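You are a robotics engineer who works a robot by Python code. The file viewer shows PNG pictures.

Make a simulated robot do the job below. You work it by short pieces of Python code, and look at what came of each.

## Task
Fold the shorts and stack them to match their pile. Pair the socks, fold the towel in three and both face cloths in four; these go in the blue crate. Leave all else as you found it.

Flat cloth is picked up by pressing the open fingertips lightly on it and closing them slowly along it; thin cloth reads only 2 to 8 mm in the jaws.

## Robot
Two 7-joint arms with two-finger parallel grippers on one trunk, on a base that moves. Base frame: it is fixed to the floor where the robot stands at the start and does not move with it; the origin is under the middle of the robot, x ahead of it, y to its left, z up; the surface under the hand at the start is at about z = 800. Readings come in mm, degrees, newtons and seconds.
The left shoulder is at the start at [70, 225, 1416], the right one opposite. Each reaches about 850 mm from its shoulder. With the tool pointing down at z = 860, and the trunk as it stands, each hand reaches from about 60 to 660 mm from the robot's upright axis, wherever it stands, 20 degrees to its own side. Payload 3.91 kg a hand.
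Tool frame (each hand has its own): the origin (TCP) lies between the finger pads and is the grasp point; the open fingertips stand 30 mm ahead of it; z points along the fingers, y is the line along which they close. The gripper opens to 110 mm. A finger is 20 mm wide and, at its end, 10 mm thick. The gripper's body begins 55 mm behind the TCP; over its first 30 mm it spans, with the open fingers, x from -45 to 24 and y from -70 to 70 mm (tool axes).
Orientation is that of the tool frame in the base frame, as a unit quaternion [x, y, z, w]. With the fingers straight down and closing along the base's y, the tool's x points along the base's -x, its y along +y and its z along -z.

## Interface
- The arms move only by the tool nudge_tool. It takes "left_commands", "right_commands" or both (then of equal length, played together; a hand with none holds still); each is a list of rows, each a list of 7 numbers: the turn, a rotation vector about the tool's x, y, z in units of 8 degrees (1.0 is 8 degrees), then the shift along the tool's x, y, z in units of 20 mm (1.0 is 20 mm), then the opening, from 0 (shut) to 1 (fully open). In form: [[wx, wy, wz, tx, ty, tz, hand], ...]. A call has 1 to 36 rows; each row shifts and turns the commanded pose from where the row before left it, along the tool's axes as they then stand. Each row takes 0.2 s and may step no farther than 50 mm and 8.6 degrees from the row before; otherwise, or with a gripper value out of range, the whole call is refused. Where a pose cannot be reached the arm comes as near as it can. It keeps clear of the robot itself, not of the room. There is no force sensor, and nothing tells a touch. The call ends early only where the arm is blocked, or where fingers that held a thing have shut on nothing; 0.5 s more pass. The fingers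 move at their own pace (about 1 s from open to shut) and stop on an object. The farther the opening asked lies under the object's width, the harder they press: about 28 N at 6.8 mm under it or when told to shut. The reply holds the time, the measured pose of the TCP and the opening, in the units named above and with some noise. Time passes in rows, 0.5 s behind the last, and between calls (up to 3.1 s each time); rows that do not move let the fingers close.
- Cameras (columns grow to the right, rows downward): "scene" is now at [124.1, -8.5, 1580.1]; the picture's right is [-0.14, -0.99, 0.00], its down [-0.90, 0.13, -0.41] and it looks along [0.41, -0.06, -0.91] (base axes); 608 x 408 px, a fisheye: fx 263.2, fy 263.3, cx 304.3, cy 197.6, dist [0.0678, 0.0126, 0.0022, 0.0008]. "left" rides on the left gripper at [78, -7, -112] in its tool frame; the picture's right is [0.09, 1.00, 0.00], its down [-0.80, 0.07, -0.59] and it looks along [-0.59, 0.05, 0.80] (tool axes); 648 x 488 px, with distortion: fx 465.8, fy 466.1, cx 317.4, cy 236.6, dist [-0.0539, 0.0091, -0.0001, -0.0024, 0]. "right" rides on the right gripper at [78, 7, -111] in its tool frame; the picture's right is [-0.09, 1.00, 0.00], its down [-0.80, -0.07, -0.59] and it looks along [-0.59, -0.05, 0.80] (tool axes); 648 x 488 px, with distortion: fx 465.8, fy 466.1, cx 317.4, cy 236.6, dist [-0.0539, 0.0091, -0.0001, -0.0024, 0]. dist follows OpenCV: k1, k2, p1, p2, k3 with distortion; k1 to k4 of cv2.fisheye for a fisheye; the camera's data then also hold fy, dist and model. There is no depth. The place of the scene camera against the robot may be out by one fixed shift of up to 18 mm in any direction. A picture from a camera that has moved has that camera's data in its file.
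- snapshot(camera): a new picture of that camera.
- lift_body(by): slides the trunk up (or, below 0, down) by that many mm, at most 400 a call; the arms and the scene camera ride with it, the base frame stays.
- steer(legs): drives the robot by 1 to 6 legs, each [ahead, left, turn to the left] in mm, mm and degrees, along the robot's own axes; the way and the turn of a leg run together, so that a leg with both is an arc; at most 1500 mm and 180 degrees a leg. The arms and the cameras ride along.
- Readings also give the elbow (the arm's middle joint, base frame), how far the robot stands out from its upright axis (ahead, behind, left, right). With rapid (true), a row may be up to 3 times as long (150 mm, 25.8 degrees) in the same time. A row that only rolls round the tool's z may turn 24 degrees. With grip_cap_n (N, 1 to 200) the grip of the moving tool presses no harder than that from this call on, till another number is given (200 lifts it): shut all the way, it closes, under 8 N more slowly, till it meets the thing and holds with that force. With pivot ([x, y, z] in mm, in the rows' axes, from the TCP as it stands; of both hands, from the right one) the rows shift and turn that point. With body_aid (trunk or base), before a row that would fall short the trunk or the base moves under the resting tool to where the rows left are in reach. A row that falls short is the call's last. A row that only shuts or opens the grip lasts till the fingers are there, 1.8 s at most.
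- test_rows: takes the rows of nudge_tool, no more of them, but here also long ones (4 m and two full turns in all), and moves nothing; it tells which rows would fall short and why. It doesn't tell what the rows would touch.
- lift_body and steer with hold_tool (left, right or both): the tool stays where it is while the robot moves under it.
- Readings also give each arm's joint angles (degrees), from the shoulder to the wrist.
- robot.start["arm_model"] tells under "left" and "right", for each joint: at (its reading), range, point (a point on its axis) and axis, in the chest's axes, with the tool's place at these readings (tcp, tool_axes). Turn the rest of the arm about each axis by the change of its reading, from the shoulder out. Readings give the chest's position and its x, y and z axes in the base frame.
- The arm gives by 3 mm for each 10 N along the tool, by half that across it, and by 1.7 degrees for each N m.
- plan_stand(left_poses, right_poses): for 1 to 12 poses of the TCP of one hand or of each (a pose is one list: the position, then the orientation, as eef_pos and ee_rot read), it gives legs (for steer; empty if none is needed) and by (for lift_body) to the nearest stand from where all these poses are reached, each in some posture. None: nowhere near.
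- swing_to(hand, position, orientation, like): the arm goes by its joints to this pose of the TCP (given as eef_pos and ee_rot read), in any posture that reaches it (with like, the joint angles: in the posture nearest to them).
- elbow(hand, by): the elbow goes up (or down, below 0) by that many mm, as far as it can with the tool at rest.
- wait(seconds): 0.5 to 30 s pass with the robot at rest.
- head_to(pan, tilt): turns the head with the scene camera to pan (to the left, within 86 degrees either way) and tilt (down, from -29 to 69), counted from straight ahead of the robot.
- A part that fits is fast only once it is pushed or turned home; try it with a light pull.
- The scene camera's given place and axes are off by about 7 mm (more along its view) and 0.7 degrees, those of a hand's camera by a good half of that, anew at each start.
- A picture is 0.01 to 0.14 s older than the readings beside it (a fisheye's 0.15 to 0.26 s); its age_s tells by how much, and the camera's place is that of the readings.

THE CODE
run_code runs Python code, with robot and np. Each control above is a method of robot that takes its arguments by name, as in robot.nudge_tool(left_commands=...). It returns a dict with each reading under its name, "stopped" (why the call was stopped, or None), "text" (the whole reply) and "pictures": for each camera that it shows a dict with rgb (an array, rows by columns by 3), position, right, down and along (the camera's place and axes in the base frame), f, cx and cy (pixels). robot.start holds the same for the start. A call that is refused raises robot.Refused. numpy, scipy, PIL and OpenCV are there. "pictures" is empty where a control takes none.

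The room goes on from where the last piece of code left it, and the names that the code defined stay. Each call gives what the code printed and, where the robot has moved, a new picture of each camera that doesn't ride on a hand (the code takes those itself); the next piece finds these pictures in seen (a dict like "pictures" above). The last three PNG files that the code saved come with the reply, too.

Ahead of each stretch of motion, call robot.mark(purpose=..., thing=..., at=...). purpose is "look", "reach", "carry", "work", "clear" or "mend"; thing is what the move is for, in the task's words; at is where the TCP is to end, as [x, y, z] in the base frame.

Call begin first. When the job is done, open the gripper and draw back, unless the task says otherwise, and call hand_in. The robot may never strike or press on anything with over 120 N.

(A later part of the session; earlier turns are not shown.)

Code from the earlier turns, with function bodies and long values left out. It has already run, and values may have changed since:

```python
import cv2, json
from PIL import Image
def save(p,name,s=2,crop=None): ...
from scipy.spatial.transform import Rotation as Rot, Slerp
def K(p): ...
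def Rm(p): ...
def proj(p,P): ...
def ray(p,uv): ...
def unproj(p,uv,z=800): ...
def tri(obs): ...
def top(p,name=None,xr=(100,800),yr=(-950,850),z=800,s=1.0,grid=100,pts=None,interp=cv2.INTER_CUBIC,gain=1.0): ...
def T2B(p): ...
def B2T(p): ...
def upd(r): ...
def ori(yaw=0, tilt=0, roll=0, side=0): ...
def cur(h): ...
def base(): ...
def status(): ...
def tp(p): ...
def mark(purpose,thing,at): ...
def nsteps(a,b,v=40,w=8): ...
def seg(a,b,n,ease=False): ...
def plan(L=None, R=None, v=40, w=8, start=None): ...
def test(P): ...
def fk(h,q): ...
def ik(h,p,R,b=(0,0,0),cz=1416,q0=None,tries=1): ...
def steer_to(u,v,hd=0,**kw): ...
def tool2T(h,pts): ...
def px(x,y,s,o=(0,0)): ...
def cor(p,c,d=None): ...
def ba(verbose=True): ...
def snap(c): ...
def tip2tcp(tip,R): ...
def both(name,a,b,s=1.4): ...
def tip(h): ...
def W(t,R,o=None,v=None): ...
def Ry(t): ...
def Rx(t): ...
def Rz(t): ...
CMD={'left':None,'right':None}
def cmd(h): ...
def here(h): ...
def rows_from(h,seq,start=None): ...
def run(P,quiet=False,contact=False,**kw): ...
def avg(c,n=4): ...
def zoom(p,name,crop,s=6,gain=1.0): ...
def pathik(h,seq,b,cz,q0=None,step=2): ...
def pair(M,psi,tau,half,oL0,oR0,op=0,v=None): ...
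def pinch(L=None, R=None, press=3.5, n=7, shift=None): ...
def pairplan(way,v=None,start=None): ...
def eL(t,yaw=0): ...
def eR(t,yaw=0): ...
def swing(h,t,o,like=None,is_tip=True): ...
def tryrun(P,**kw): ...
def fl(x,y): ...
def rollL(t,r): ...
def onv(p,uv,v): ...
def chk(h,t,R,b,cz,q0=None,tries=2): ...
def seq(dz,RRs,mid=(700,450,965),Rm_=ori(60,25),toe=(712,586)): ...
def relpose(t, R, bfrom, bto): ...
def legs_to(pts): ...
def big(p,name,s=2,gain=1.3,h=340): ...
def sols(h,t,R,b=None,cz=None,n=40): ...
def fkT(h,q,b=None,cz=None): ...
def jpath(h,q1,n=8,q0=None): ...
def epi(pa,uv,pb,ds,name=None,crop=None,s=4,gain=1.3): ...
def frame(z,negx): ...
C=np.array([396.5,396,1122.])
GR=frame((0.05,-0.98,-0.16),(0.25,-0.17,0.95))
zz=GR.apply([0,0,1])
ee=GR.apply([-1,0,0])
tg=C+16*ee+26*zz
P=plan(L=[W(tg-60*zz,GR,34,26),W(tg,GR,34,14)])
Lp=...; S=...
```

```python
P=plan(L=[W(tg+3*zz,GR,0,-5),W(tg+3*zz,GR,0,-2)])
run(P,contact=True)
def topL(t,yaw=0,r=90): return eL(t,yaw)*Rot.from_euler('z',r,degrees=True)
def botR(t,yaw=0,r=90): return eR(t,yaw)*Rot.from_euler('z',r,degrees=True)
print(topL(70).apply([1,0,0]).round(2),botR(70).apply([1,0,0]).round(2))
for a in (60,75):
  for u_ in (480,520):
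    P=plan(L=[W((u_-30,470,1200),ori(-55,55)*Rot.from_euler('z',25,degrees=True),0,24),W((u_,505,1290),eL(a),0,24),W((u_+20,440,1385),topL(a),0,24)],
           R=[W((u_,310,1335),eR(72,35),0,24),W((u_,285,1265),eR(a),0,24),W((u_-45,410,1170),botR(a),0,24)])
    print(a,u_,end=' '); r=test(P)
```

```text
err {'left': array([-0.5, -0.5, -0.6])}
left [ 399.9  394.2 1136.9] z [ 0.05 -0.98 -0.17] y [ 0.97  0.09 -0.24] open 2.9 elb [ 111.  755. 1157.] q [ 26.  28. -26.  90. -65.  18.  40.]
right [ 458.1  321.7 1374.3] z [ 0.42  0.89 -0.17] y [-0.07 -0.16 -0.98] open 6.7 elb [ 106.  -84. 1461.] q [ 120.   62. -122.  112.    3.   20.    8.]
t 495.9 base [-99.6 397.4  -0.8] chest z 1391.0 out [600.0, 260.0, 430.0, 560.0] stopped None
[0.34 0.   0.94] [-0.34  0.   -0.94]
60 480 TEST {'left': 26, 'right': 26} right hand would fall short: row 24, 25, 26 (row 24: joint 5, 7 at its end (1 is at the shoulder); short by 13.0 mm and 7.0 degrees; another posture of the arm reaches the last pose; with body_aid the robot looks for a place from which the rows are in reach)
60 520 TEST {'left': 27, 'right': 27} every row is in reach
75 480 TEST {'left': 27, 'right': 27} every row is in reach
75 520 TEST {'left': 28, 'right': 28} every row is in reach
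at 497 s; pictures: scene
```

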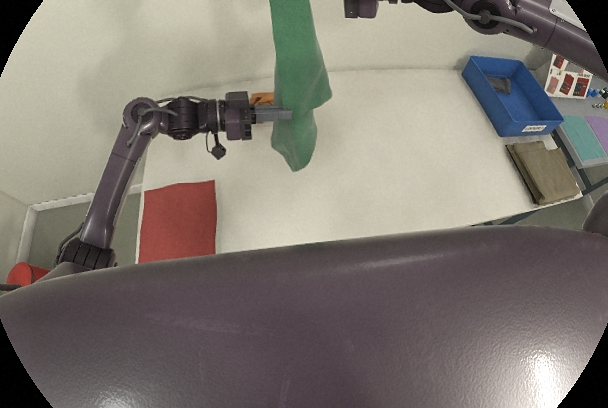

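```python
mark('work','towel',(470,285,1275))
r=upd(robot.elbow(hand='right',by=-240)); CMD['right']=None; status()
def dist(P):
    tl=np.array([s[0]+s[1].apply([0,0,30]) for s in P['left']]); tr=np.array([s[0]+s[1].apply([0,0,30]) for s in P['right']])
    return np.linalg.norm(tl-tr,axis=1).round()
a=72;u_=510
for nm,Lw in [('direct',[W((455,470,1205),Rot.from_rotvec((eL(a)*GR.inv()).as_rotvec()*0.5)*GR,0,24)]),('via',[W((455,470,1205),ori(-55,55)*Rot.from_euler('z',25,degrees=True),0,24)])]:
    P=plan(L=Lw+[W((u_,505,1290),eL(a),0,24),W((u_+15,480,1360),topL(a,0,45),0,24),W((u_+20,420,1390),topL(a),0,24)],
           R=[W((490,305,1345),eR(76,33),0,24),W((u_,280,1265),eR(a),0,24),W((u_-25,320,1205),botR(a,0,45),0,24),W((u_-45,400,1175),botR(a),0,24)])
    print(nm,dist(P)); r=test(P)
```

```text
left [ 399.9  394.7 1136.8] z [ 0.05 -0.98 -0.17] y [ 0.97  0.09 -0.24] open 2.9 elb [ 111.  755. 1157.] q [ 26.  28. -26.  90. -65.  18.  40.]
right [ 457.8  322.  1374.5] z [ 0.42  0.89 -0.17] y [-0.07 -0.16 -0.98] open 6.7 elb [ 153.    8. 1222.] q [ 44.  34. -12. 107. -66.   3. -25.]
t 499.7 base [-99.6 397.4  -0.8] chest z 1391.0 out [600.0, 260.0, 440.0, 460.0] stopped None
direct [236. 226. 219. 214. 213. 214. 219. 212. 207. 205. 205. 210. 217. 226. 219. 215. 213. 215. 219. 226. 219. 214. 212. 214. 218. 225.]
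TEST {'left': 26, 'right': 26} every row is in reach
via [234. 223. 216. 213. 214. 219. 213. 208. 205. 205. 207. 211. 218. 226. 219. 215. 213. 215. 219. 226. 219. 214. 212. 214. 218. 225.]
TEST {'left': 26, 'right': 26} every row is in reach
at 500 s; pictures: scene
```

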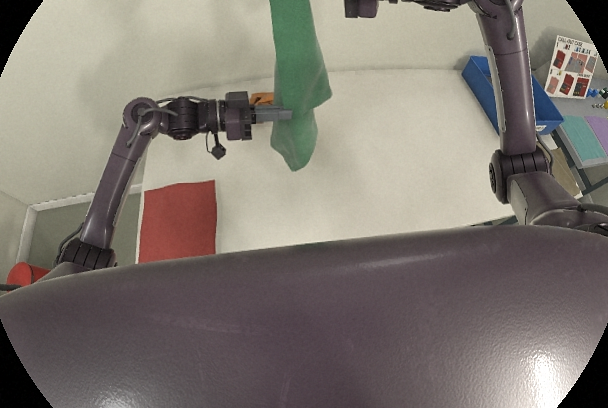

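```python
Lw=[W((455,470,1210),Rot.from_rotvec((eL(a)*GR.inv()).as_rotvec()*0.5)*GR,0,24)]
P=plan(L=Lw+[W((u_,505,1305),eL(a),0,24),W((u_+15,480,1368),topL(a,0,45),0,24),W((u_+20,420,1395),topL(a),0,24)],
       R=[W((490,305,1355),eR(76,33),0,24),W((u_,280,1280),eR(a),0,24),W((u_-25,320,1213),botR(a,0,45),0,24),W((u_-45,400,1180),botR(a),0,24)])
mark('work','towel',(500,420,1404))
if tryrun(P):
    S=avg('scene',3); Lp=snap('left');Rp=snap('right'); both('a.png',Lp,Rp,1.2); zoom(S,'c.png',(200,0,400,200),s=5,gain=1.3)
```

```text
TEST {'left': 26, 'right': 26} every row is in reach
err {'left': array([-0.6, -1. , -0.4]), 'right': array([-0.5,  0.4,  0.1])}
left [ 500.8  419.  1403.9] z [ 0.95  0.   -0.31] y [ 0. -1. -0.] open 2.9 elb [ 236.  624. 1242.] q [ 57.   3. -28. 106. -75. -96. -77.]
right [ 436.   400.4 1189.4] z [ 0.95  0.   -0.32] y [-0.  1. -0.] open 6.5 elb [ 253.   93. 1333.] q [  81.   18. -119.  110.   71.  -89.   46.]
t 506.8 base [-99.6 397.4  -0.8] chest z 1390.0 out [630.0, 260.0, 300.0, 370.0] stopped None
at 509 s; pictures: scene, a.png, c.png
```

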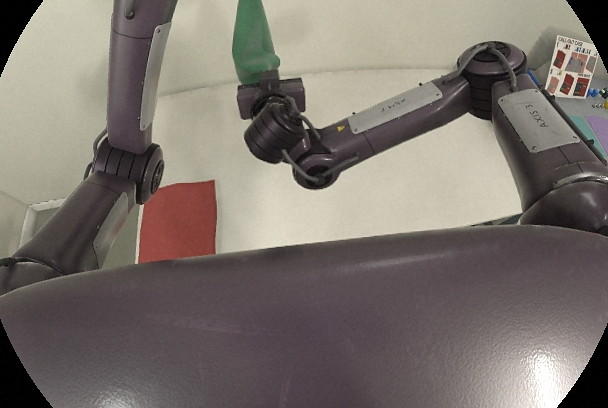

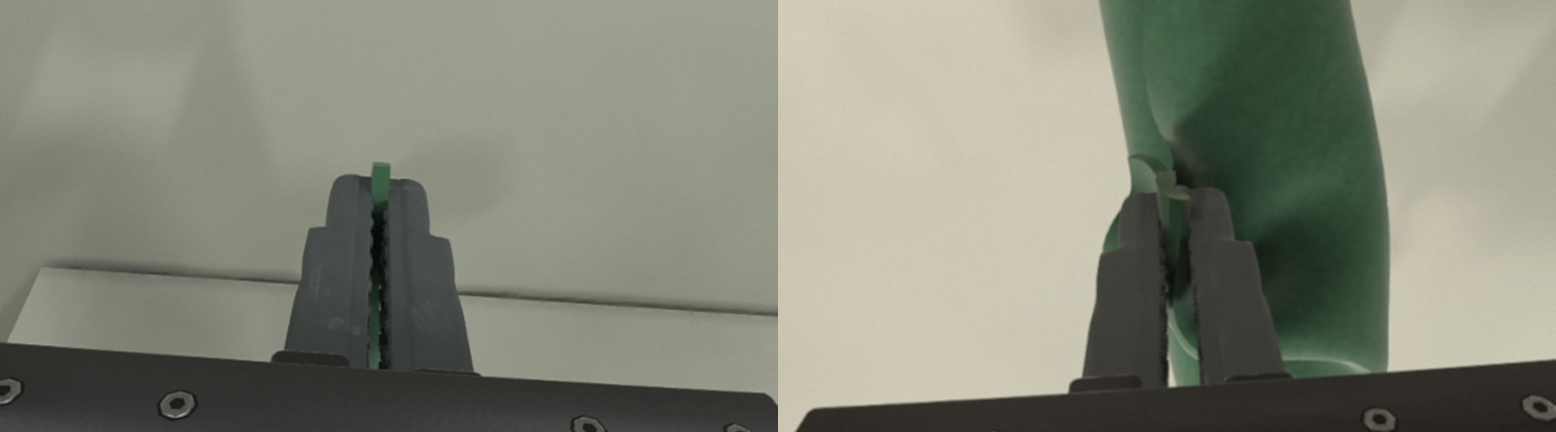

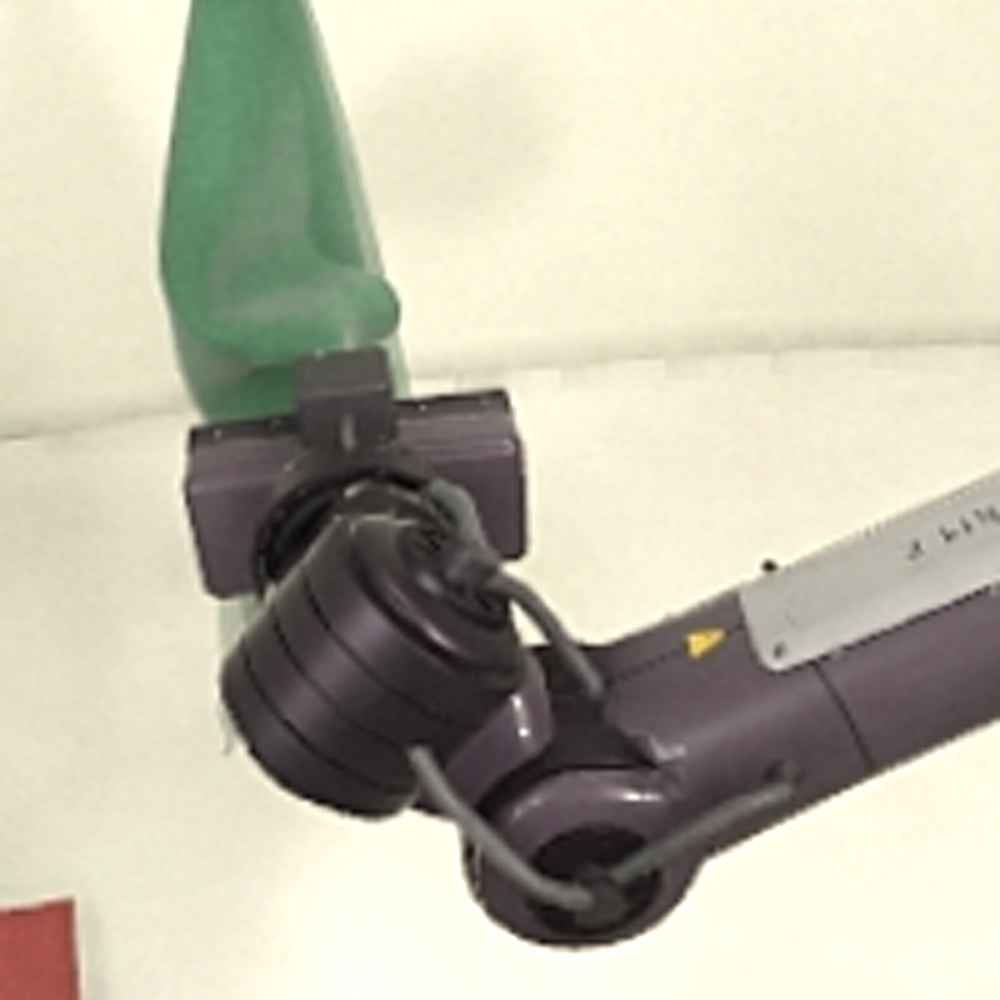

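```python
tl=tip('left');tr_=tip('right'); print(tl,tr_)
P=plan(L=[W(tl,topL(a),0,-3),W(tl+[60,-20,0],topL(a),0,-7)],R=[W(tr_,botR(a),46,-3),W((420,370,1140),botR(a,10),40,-7)])
mark('clear','towel',(392,365,1150))
if tryrun(P):
    upd(robot.wait(seconds=2))
    S=avg('scene',3); Rp=avg('right',2); big(Rp,'b.png',s=2,h=360); zoom(S,'c.png',(200,0,400,200),s=5,gain=1.3)
```

```text
[ 529.37909519  419.16453445 1394.64091328] [ 464.46798314  400.45225019 1179.94703709]
TEST {'left': 10, 'right': 10} every row is in reach
err {'left': array([ 0.4, -0. , -0.7]), 'right': array([ 0.9, -0.1, -0.8])}
left [ 561.2  399.1 1403.2] z [ 0.95 -0.   -0.31] y [-0. -1. -0.] open 2.9 elb [ 262.  675. 1319.] q [ 73.  14. -47.  93. -59. -79. -74.]
right [ 392.8  365.  1148.5] z [ 0.94  0.16 -0.31] y [-0.17  0.99  0.  ] open 39.4 elb [ 244.   60. 1354.] q [  85.   24. -137.  120.   76.  -75.   52.]
t 512.5 base [-99.6 397.4  -0.8] chest z 1390.6 out [690.0, 260.0, 350.0, 410.0] stopped None
at 517 s; pictures: scene, b.png, c.png
```

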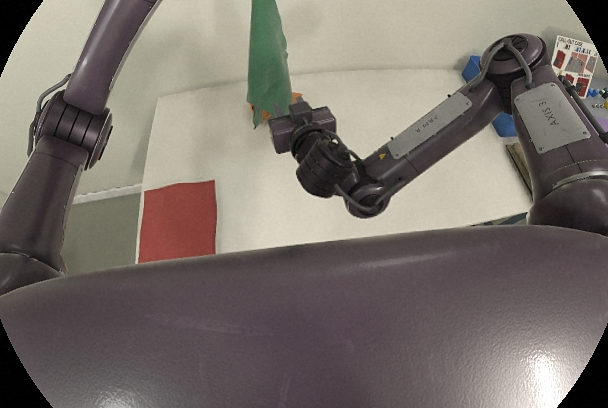

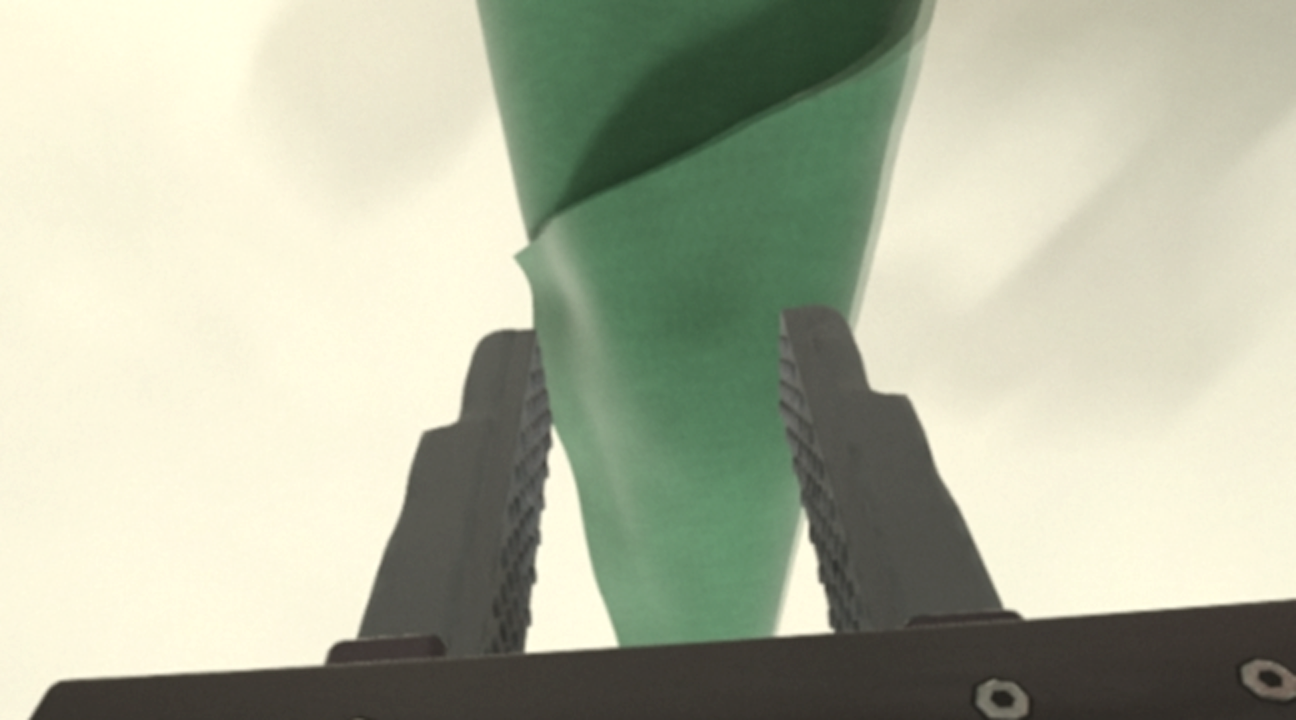

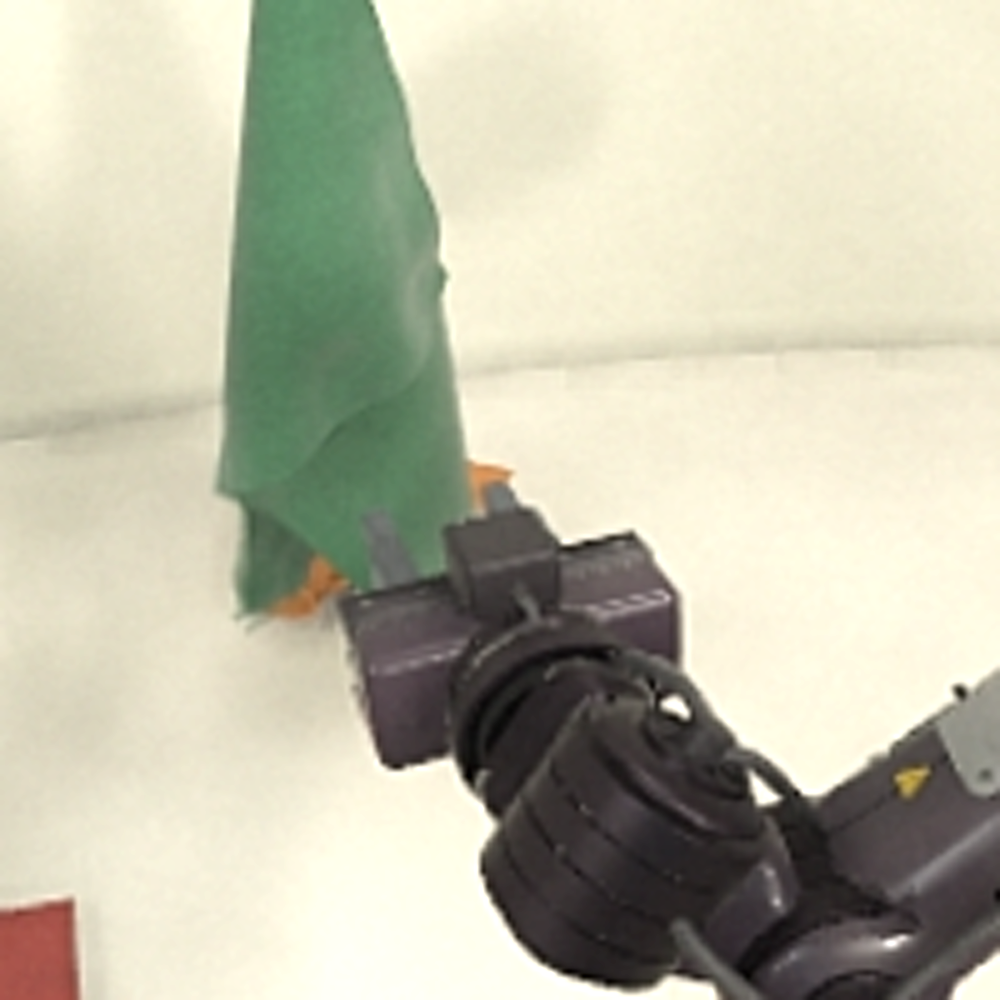

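```python
upd(robot.wait(seconds=1))
S=avg('scene',6); Rp=avg('right',4)
zoom(S,'a.png',(240,0,310,110),s=10,gain=1.3); zoom(Rp,'b.png',(220,40,420,200),s=6,gain=1.2)
print(tri([(S,px(447,275,5,(200,0))),(Rp,px(517,257,2))]))
Lp=avg('left',2); big(Lp,'c.png',s=1.5,h=400)
```

```text
(array([ 592.63489655,  349.39389689, 1131.37509081]), [array([-1. ,  0.2]), array([-3.4,  0.8])])
at 518 s; pictures: scene, a.png, b.png, c.png
```

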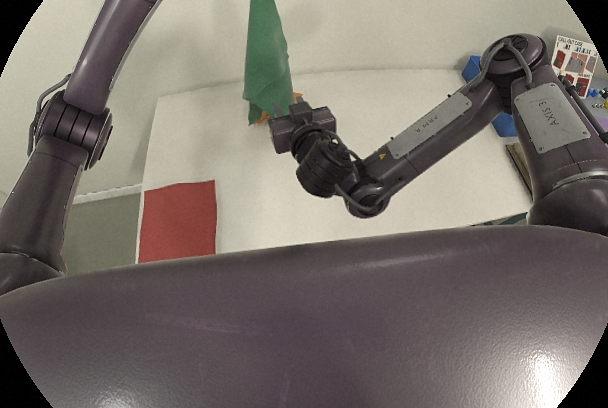

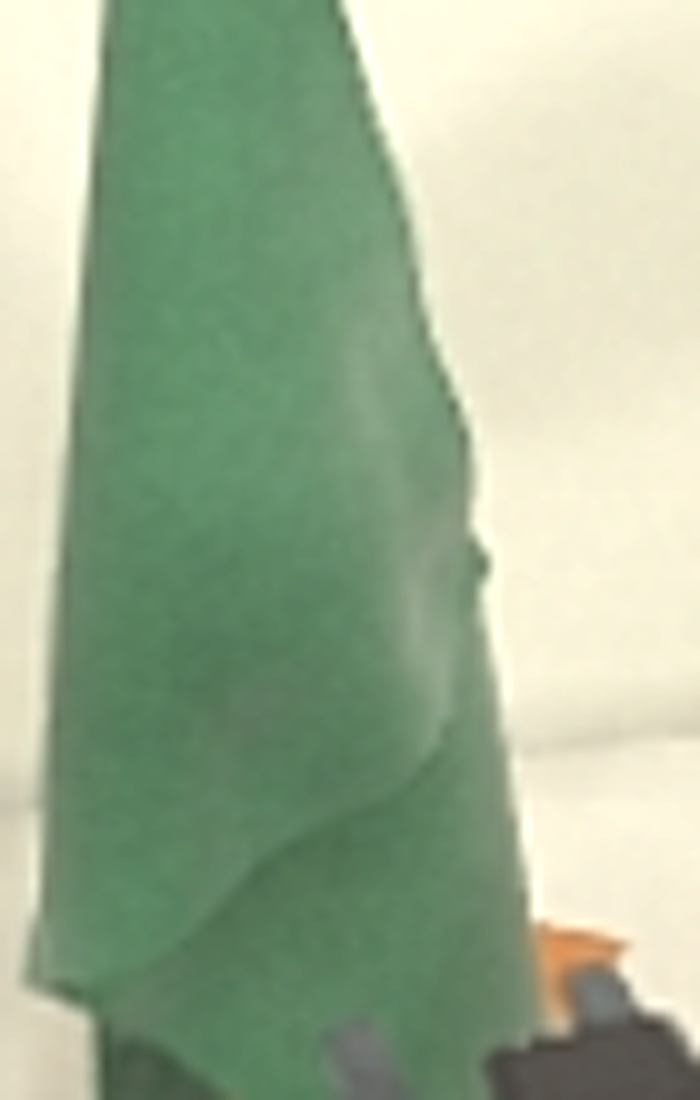

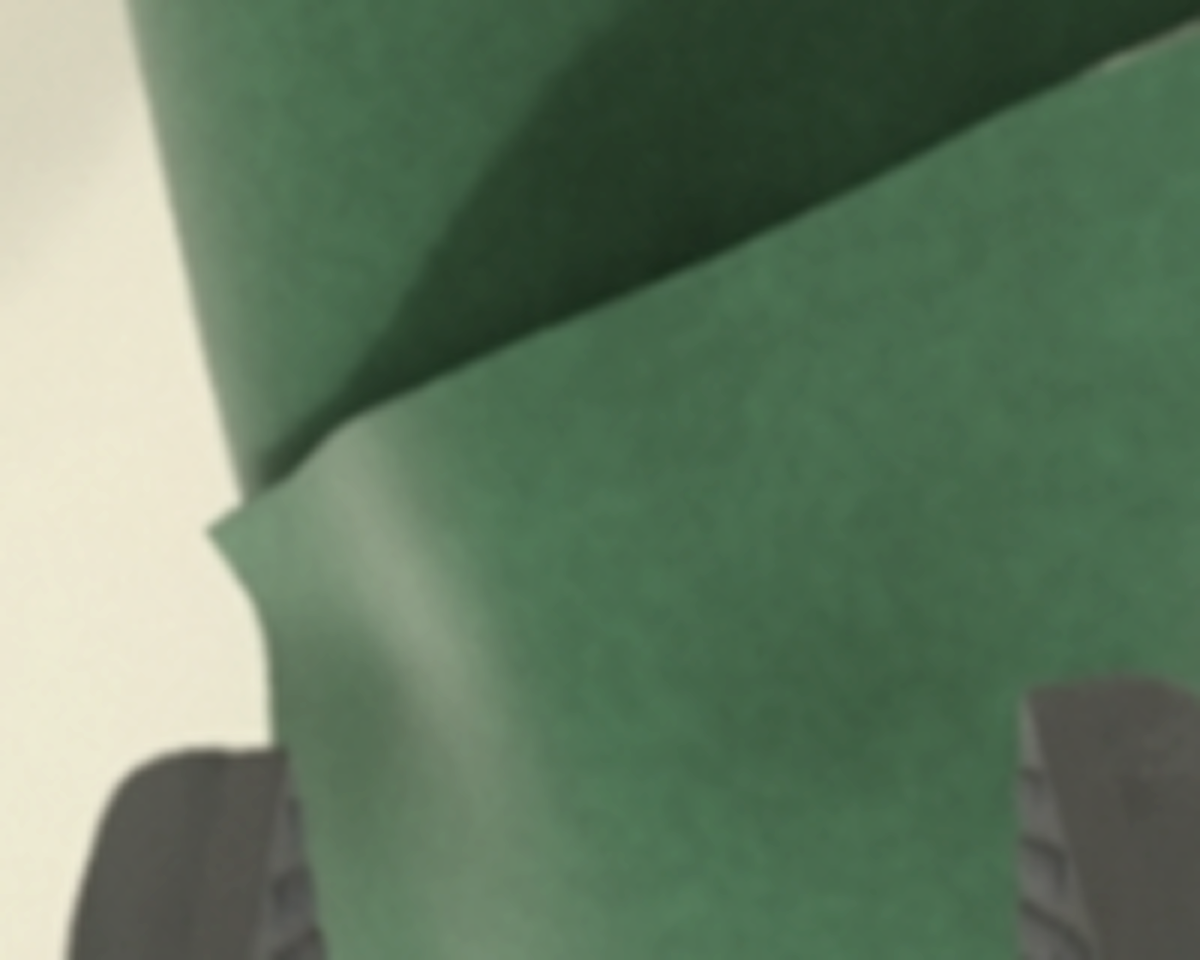

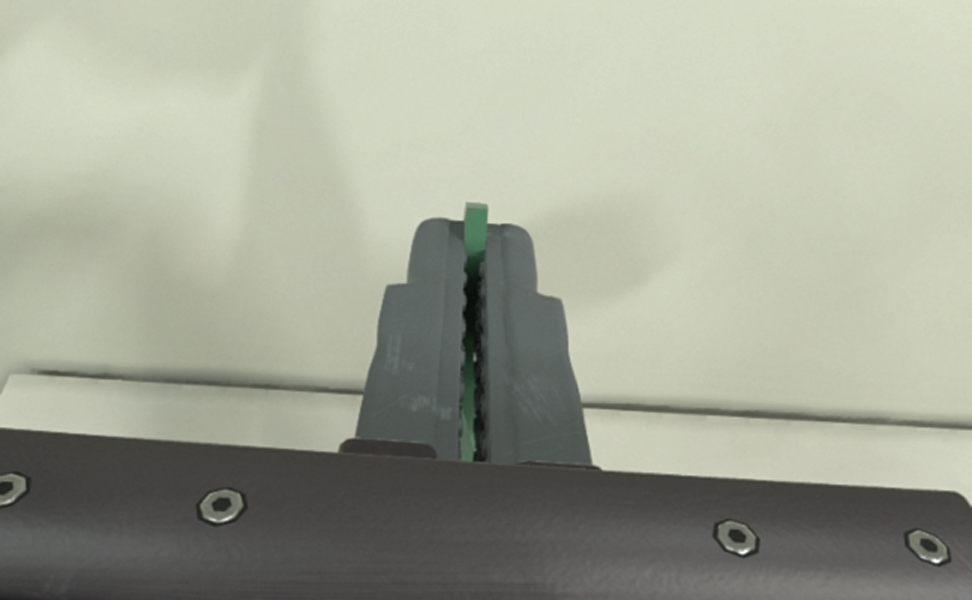

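```python
P=plan(R=[W((410,300,1125),botR(76,45),36,-7),W((395,265,1105),ori(85,80),34,-8)],
       L=[W((545,430,1390),topL(76,-30,45),0,-7),W((475,445,1380),eL(80,-65),0,-8)])
mark('reach','towel',(400,375,1120))
if tryrun(P):
    upd(robot.wait(seconds=2.5))
    S=avg('scene',3); Rp=avg('right',2); big(Rp,'b.png',s=2,h=360); zoom(S,'c.png',(200,20,400,220),s=5,gain=1.3)
```

```text
TEST {'left': 15, 'right': 15} every row is in reach
err {'left': array([-1.2, -0.9,  0.5]), 'right': array([-2.1, -0. , -0. ])}
left [ 461.3  470.9 1385.7] z [ 0.41 -0.89 -0.17] y [ 0.07 -0.16  0.99] open 2.9 elb [ 167.  780. 1221.] q [ 44.  33.  -9. 107. -69.   1. -24.]
right [ 390.3  235.6 1110.2] z [ 0.08  0.98 -0.17] y [-1.    0.08 -0.  ] open 33.5 elb [ 115.  -86. 1357.] q [  81.   62. -121.   92.   13.   54.   66.]
t 522.2 base [-99.6 397.4  -0.8] chest z 1391.0 out [600.0, 260.0, 460.0, 560.0] stopped None
at 527 s; pictures: scene, b.png, c.png
```

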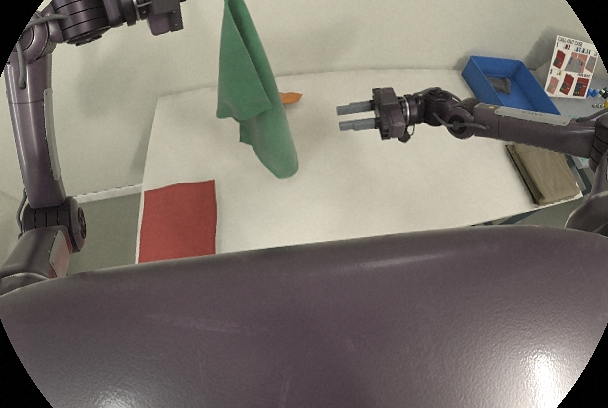

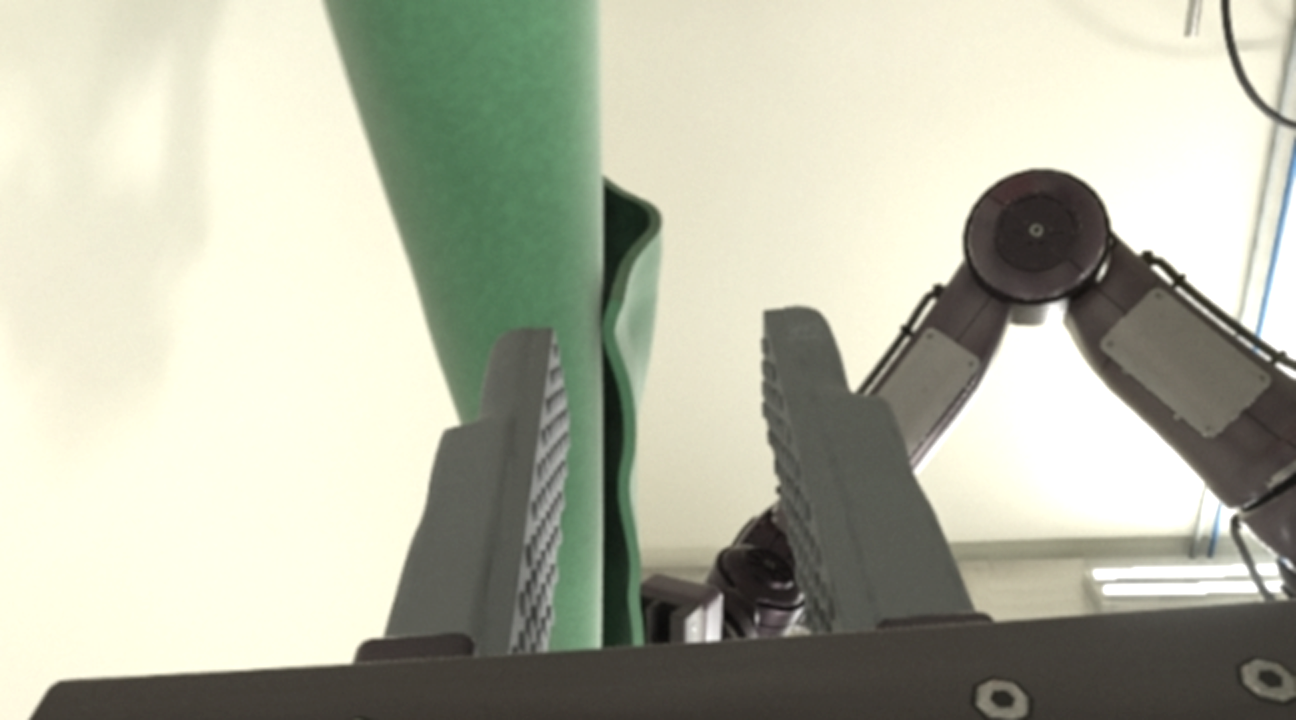

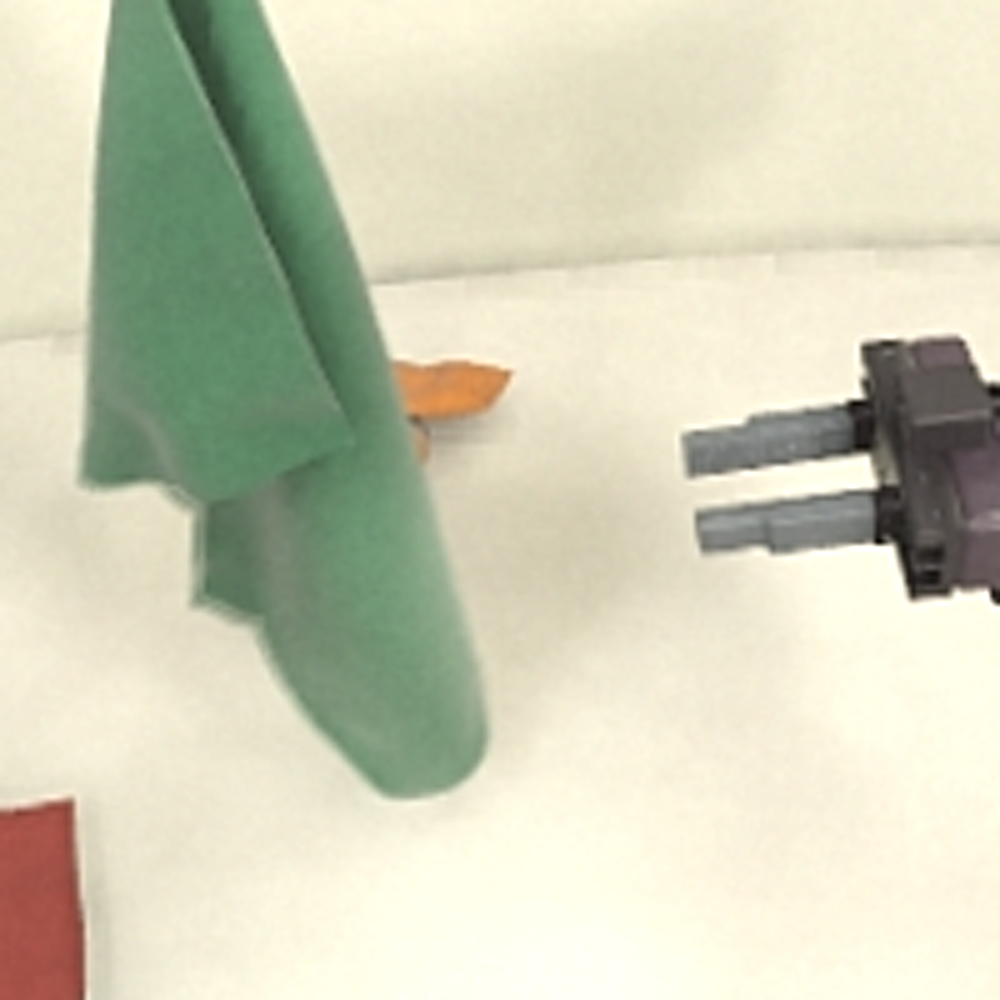

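```python
S=avg('scene',8); Rp=avg('right',6); TS=S;TRp=Rp
zoom(S,'a.png',(210,0,300,140),s=8,gain=1.3)
epi(S,px(352,443,5,(200,20)),Rp,range(530,620,10),'b.png',np.array([250,70,370,330]),4)
zoom(Rp,'c.png',(280,120,340,220),s=10,gain=1.5)
```

```text
530 [ 397.8  404.5 1151.4] [362. 436.]
540 [ 404.7  404.8 1144.2] [317. 396.]
550 [ 411.6  405.1 1137. ] [271. 354.]
560 [ 418.5  405.4 1129.7] [225. 313.]
570 [ 425.4  405.7 1122.5] [178. 270.]
580 [ 432.3  406.  1115.3] [130. 228.]
590 [ 439.2  406.2 1108. ] [ 82. 184.]
600 [ 446.1  406.5 1100.8] [ 33. 141.]
610 [ 453.   406.8 1093.6] [-16.  96.]
at 527 s; pictures: a.png, b.png, c.png
```

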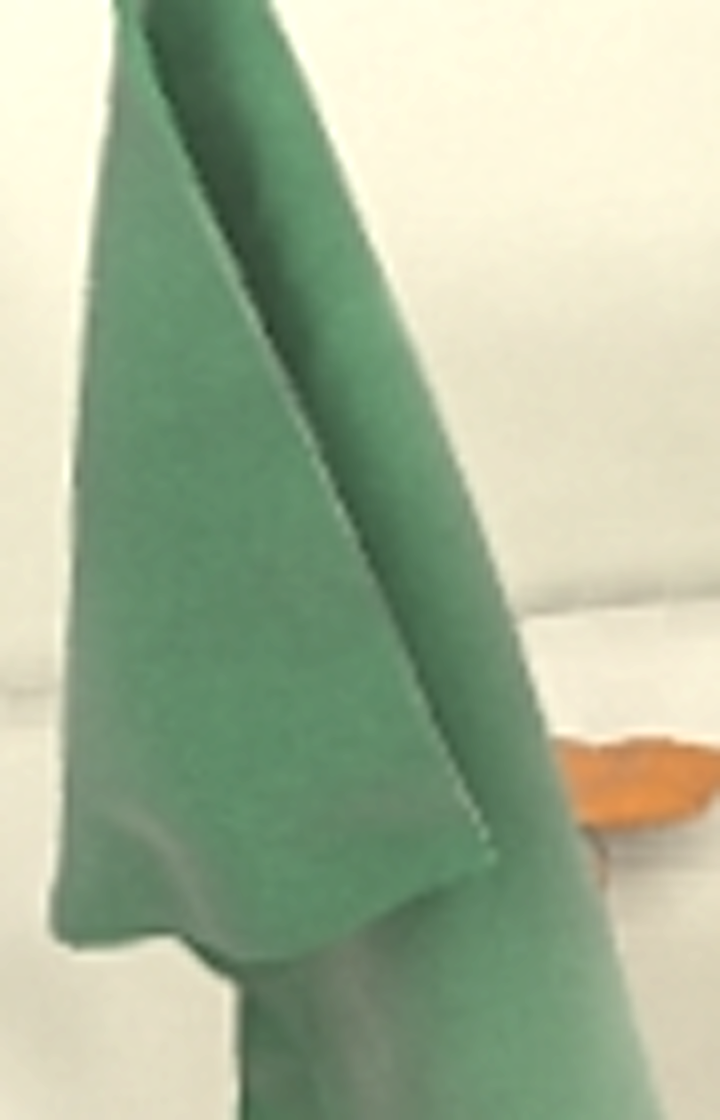

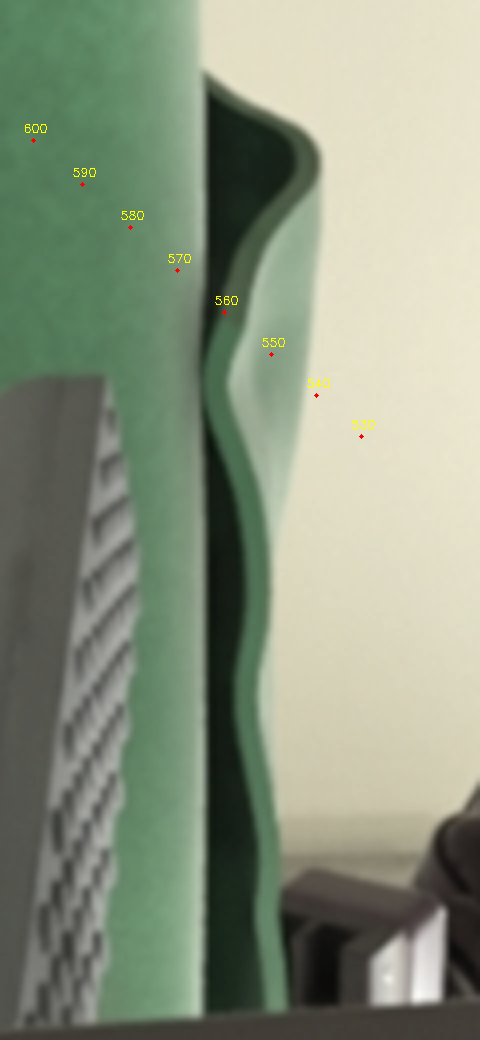

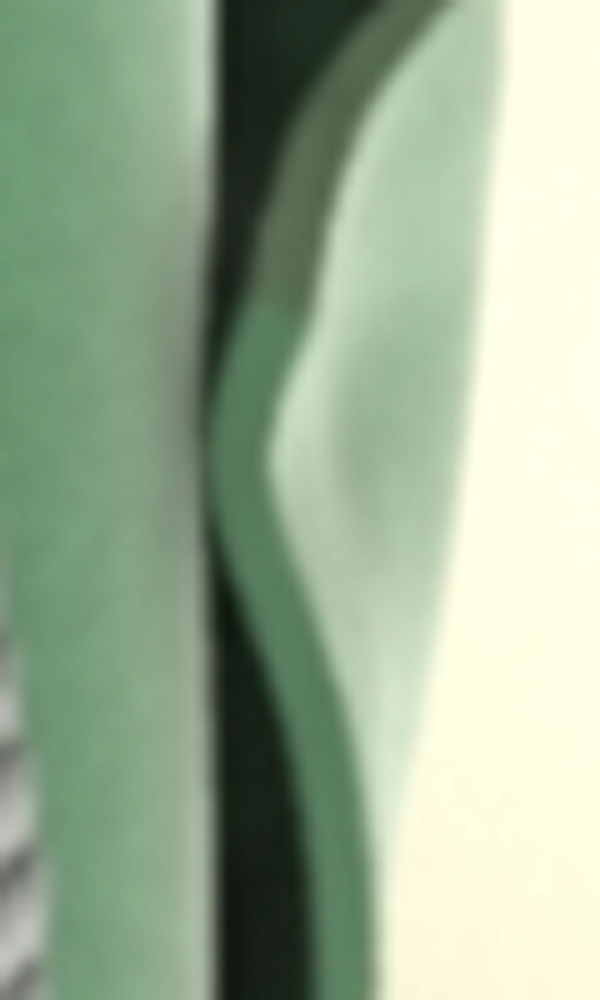

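```python
sc=np.array([(135,25),(200,185),(262,320),(330,480),(400,660),(450,775),(495,858)],float)
scp=np.array([px(x,y,8,(210,0)) for x,y in sc])
def on_curve(pa,uv,pb,curve,ds):
    rr=ray(pa,uv)[0]; o=np.array(pa['position']); X=o+np.outer(ds,rr); q=proj(pb,X)
    t=np.linspace(0,len(curve)-1,400); cc=np.c_[np.interp(t,range(len(curve)),curve[:,0]),np.interp(t,range(len(curve)),curve[:,1])]
    D=np.linalg.norm(q[:,None]-cc[None],axis=2).min(1); i=D.argmin(); return X[i],D[i],ds[i]
for (x,y) in [(232,313),(215,385),(245,480),(258,580),(246,700),(262,800),(268,900),(277,1000)]:
    X,e,d=on_curve(Rp,px(x,y,4,(250,70)),S,scp,np.arange(230,450,0.5))
    Xc=np.array(Rp['position'])+ray(Rp,px(205,y,4,(250,70)))[0]*d
    print((x,y),X.round(1),round(e,1),d,'cone sil',Xc.round(1))
```

```text
(232, 313) [ 416.9  403.1 1129.3] 1.9 301.5 cone sil [ 421.2  402.6 1128.9]
(215, 385) [ 421.2  405.2 1141.7] 0.1 307.5 cone sil [ 422.8  405.  1141.6]
(245, 480) [ 418.2  408.5 1159.6] 0.1 316.0 cone sil [ 424.9  407.7 1159. ]
(258, 580) [ 418.3  412.9 1180. ] 0.1 327.5 cone sil [ 427.5  411.8 1179.1]
(246, 700) [ 423.4  418.6 1206.5] 0.2 344.5 cone sil [ 430.9  417.7 1205.7]
(262, 800) [ 422.8  421.9 1229.8] 0.1 358.5 cone sil [ 433.6  420.7 1228.8]
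(268, 900) [ 424.3  426.5 1255.7] 0.1 376.0 cone sil [ 436.8  425.1 1254.5]
(277, 1000) [ 425.3  431.3 1283.8] 0.2 396.0 cone sil [ 440.2  429.7 1282.4]
at 527 s; pictures: none, as the robot has not moved
```

```python
GB=frame((0.05,0.98,-0.2),(0.0,0.2,0.98))
P=plan(R=[W((388,360,1158),GB,36,26),W((392,396,1153),GB,36,14),W((411,398,1153),GB,36,8)])
mark('reach','towel',(410,402,1146))
if tryrun(P,contact=True):
    S=avg('scene',3); Rp=avg('right',2); big(Rp,'b.png',s=2,h=360); zoom(S,'c.png',(220,60,320,150),s=10,gain=1.3)
```

```text
TEST {'right': 11} every row is in reach
err {'right': array([-0.2,  1.2,  0.4])}
left [ 462.3  471.1 1384.6] z [ 0.41 -0.89 -0.17] y [ 0.07 -0.16  0.99] open 2.9 elb [ 167.  780. 1221.] q [ 44.  33.  -9. 107. -69.   1. -25.]
right [ 409.3  369.8 1159.4] z [ 0.05  0.98 -0.2 ] y [-1.    0.05 -0.01] open 36.5 elb [ 172.  -47. 1364.] q [  85.   50. -115.   98.    8.   38.   70.]
t 529.3 base [-99.6 397.4  -0.8] chest z 1391.0 out [600.0, 260.0, 460.0, 520.0] stopped None
at 531 s; pictures: scene, b.png, c.png
```

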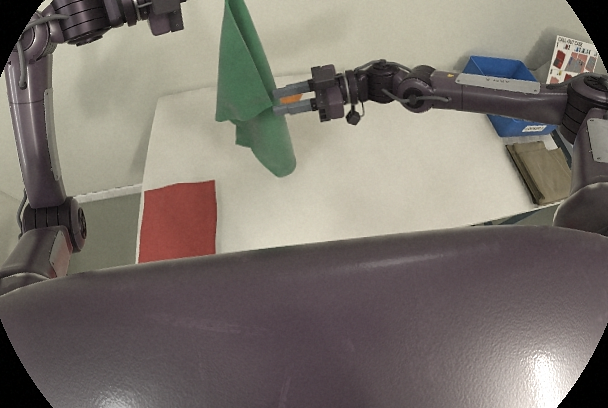

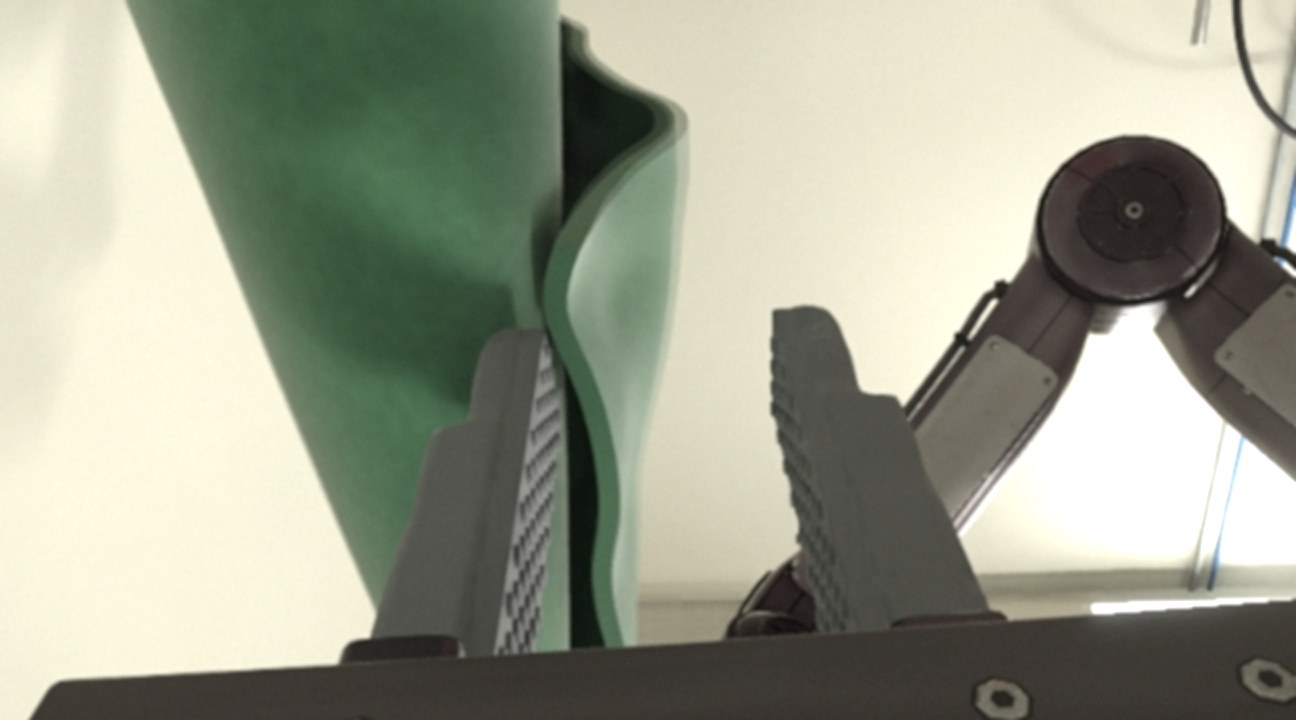

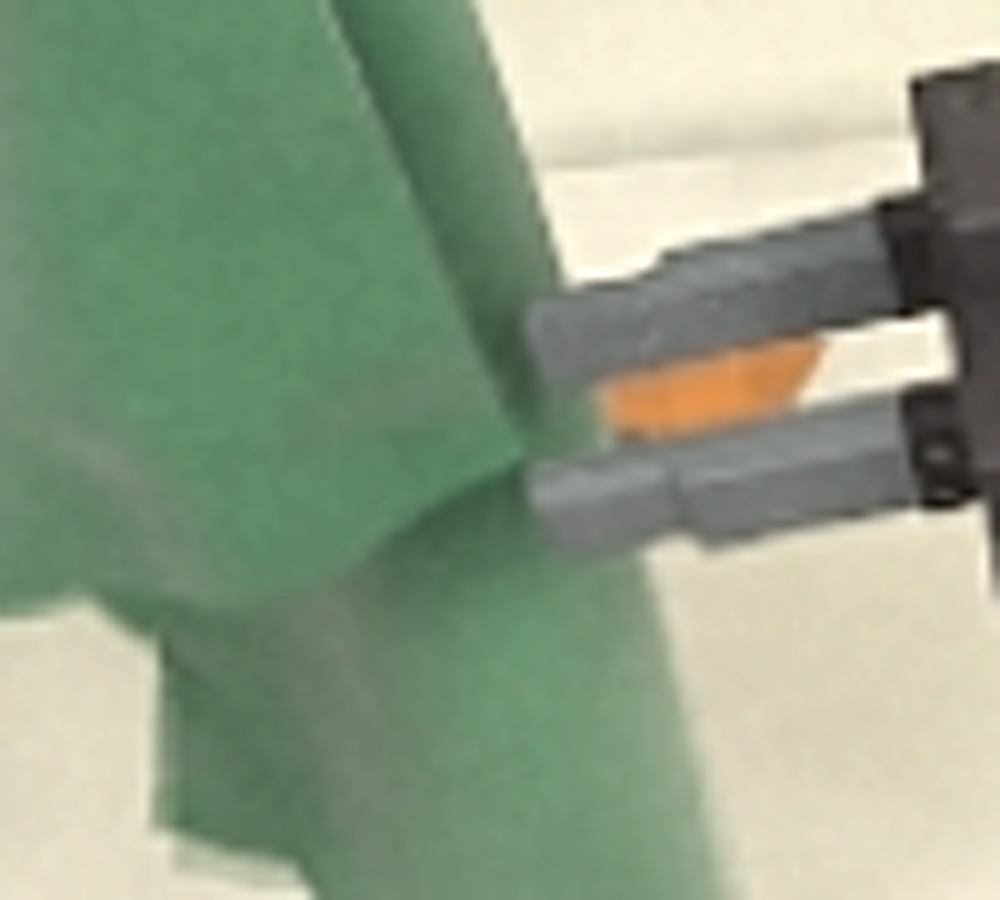

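```python
P=plan(R=[W((417,401,1168),GB,36,8),W((420,432,1162),GB,36,12),W((419,432,1143),GB,36,10)])
if tryrun(P,contact=True):
    S=avg('scene',3); Rp=avg('right',2); big(Rp,'b.png',s=2,h=360); zoom(S,'c.png',(220,60,320,150),s=10,gain=1.3)
```

```text
TEST {'right': 8} every row is in reach
err {'right': array([ 2.7, -0.3,  1.1])}
left [ 462.1  471.1 1384.6] z [ 0.41 -0.89 -0.17] y [ 0.07 -0.16  0.99] open 2.9 elb [ 167.  780. 1221.] q [ 44.  33.  -9. 107. -69.   1. -25.]
right [ 420.2  402.4 1150.1] z [ 0.05  0.98 -0.2 ] y [-1.    0.05 -0.02] open 36.5 elb [ 193.  -23. 1355.] q [  83.   44. -115.   94.   10.   35.   72.]
t 534.8 base [-99.6 397.4  -0.8] chest z 1390.7 out [600.0, 260.0, 460.0, 500.0] stopped None
at 537 s; pictures: scene, b.png, c.png
```

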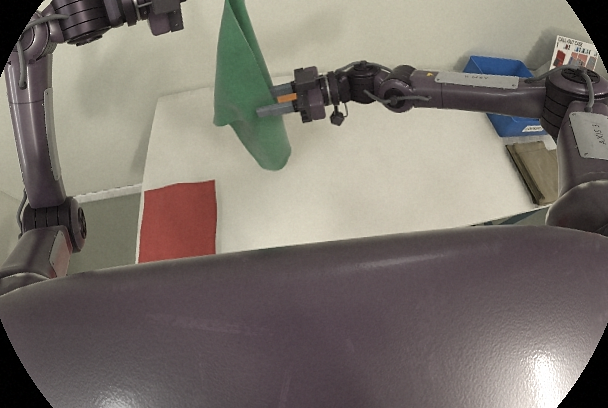

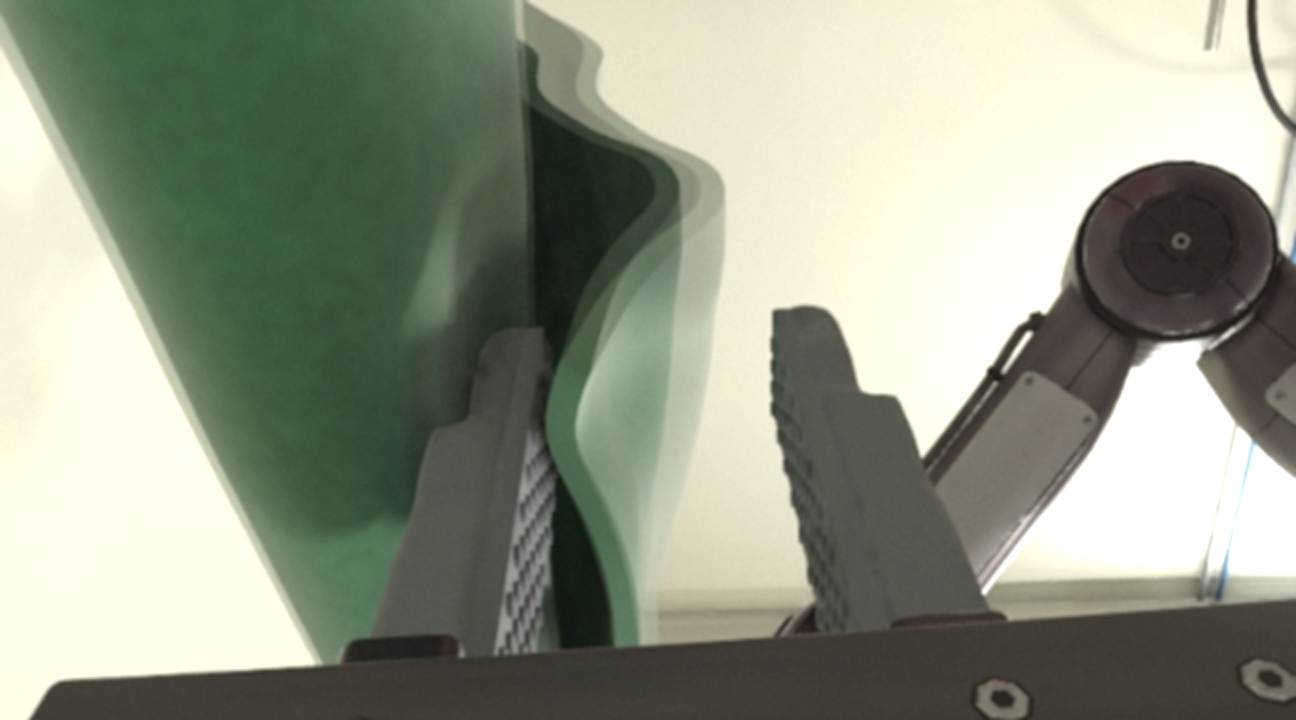

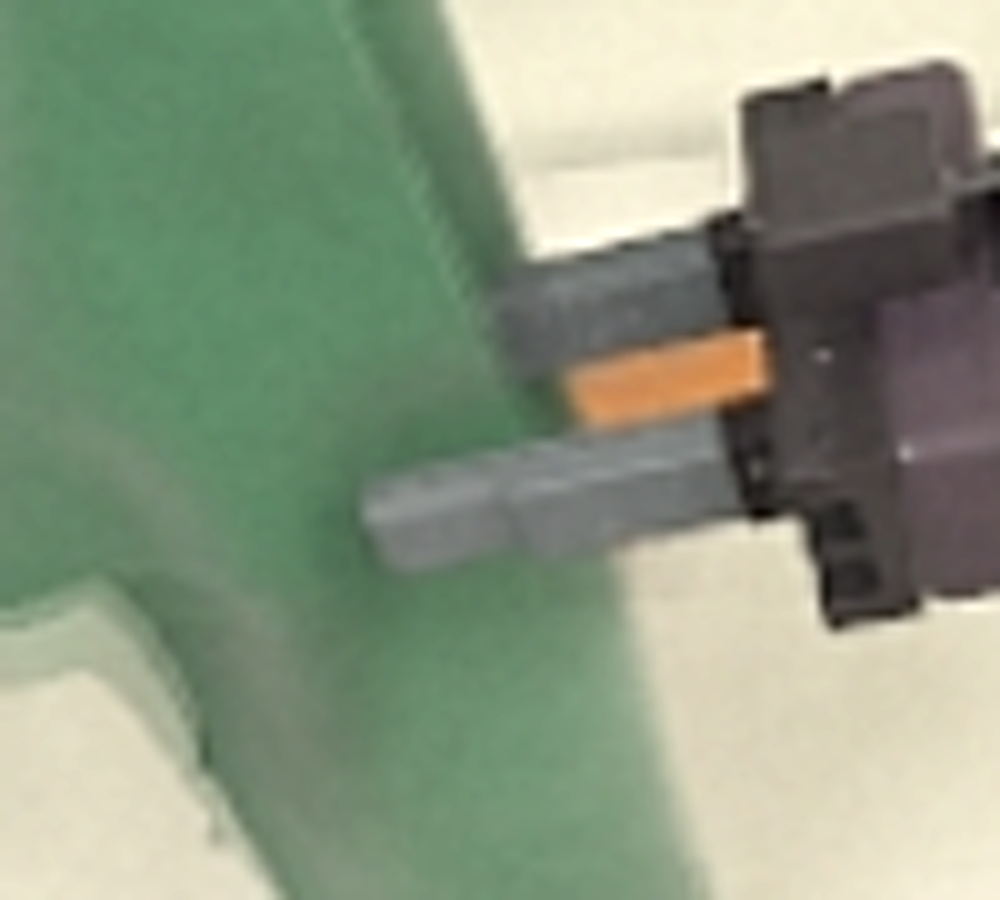

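```python
P=plan(R=[W((424,431,1141),GB,0,-5),W((424,431,1141),GB,0,-2)])
run(P,contact=True)
S=avg('scene',3); Rp=snap('right'); big(Rp,'b.png',s=2,h=360); zoom(S,'c.png',(220,60,320,150),s=10,gain=1.3)
print(np.linalg.norm(tip('left')-tip('right')))
```

```text
err {'right': array([ 2.2, -0.1,  1.3])}
left [ 462.1  471.2 1384.7] z [ 0.41 -0.89 -0.17] y [ 0.07 -0.16  0.99] open 2.9 elb [ 167.  780. 1221.] q [ 44.  33.  -9. 107. -69.   1. -25.]
right [ 424.7  401.6 1148.3] z [ 0.05  0.98 -0.2 ] y [-1.    0.05 -0.01] open 3.1 elb [ 195.  -22. 1353.] q [  83.   43. -114.   92.   10.   36.   72.]
t 541.7 base [-99.6 397.4  -0.8] chest z 1390.7 out [600.0, 260.0, 460.0, 500.0] stopped None
242.40306668901815
at 543 s; pictures: scene, b.png, c.png
```

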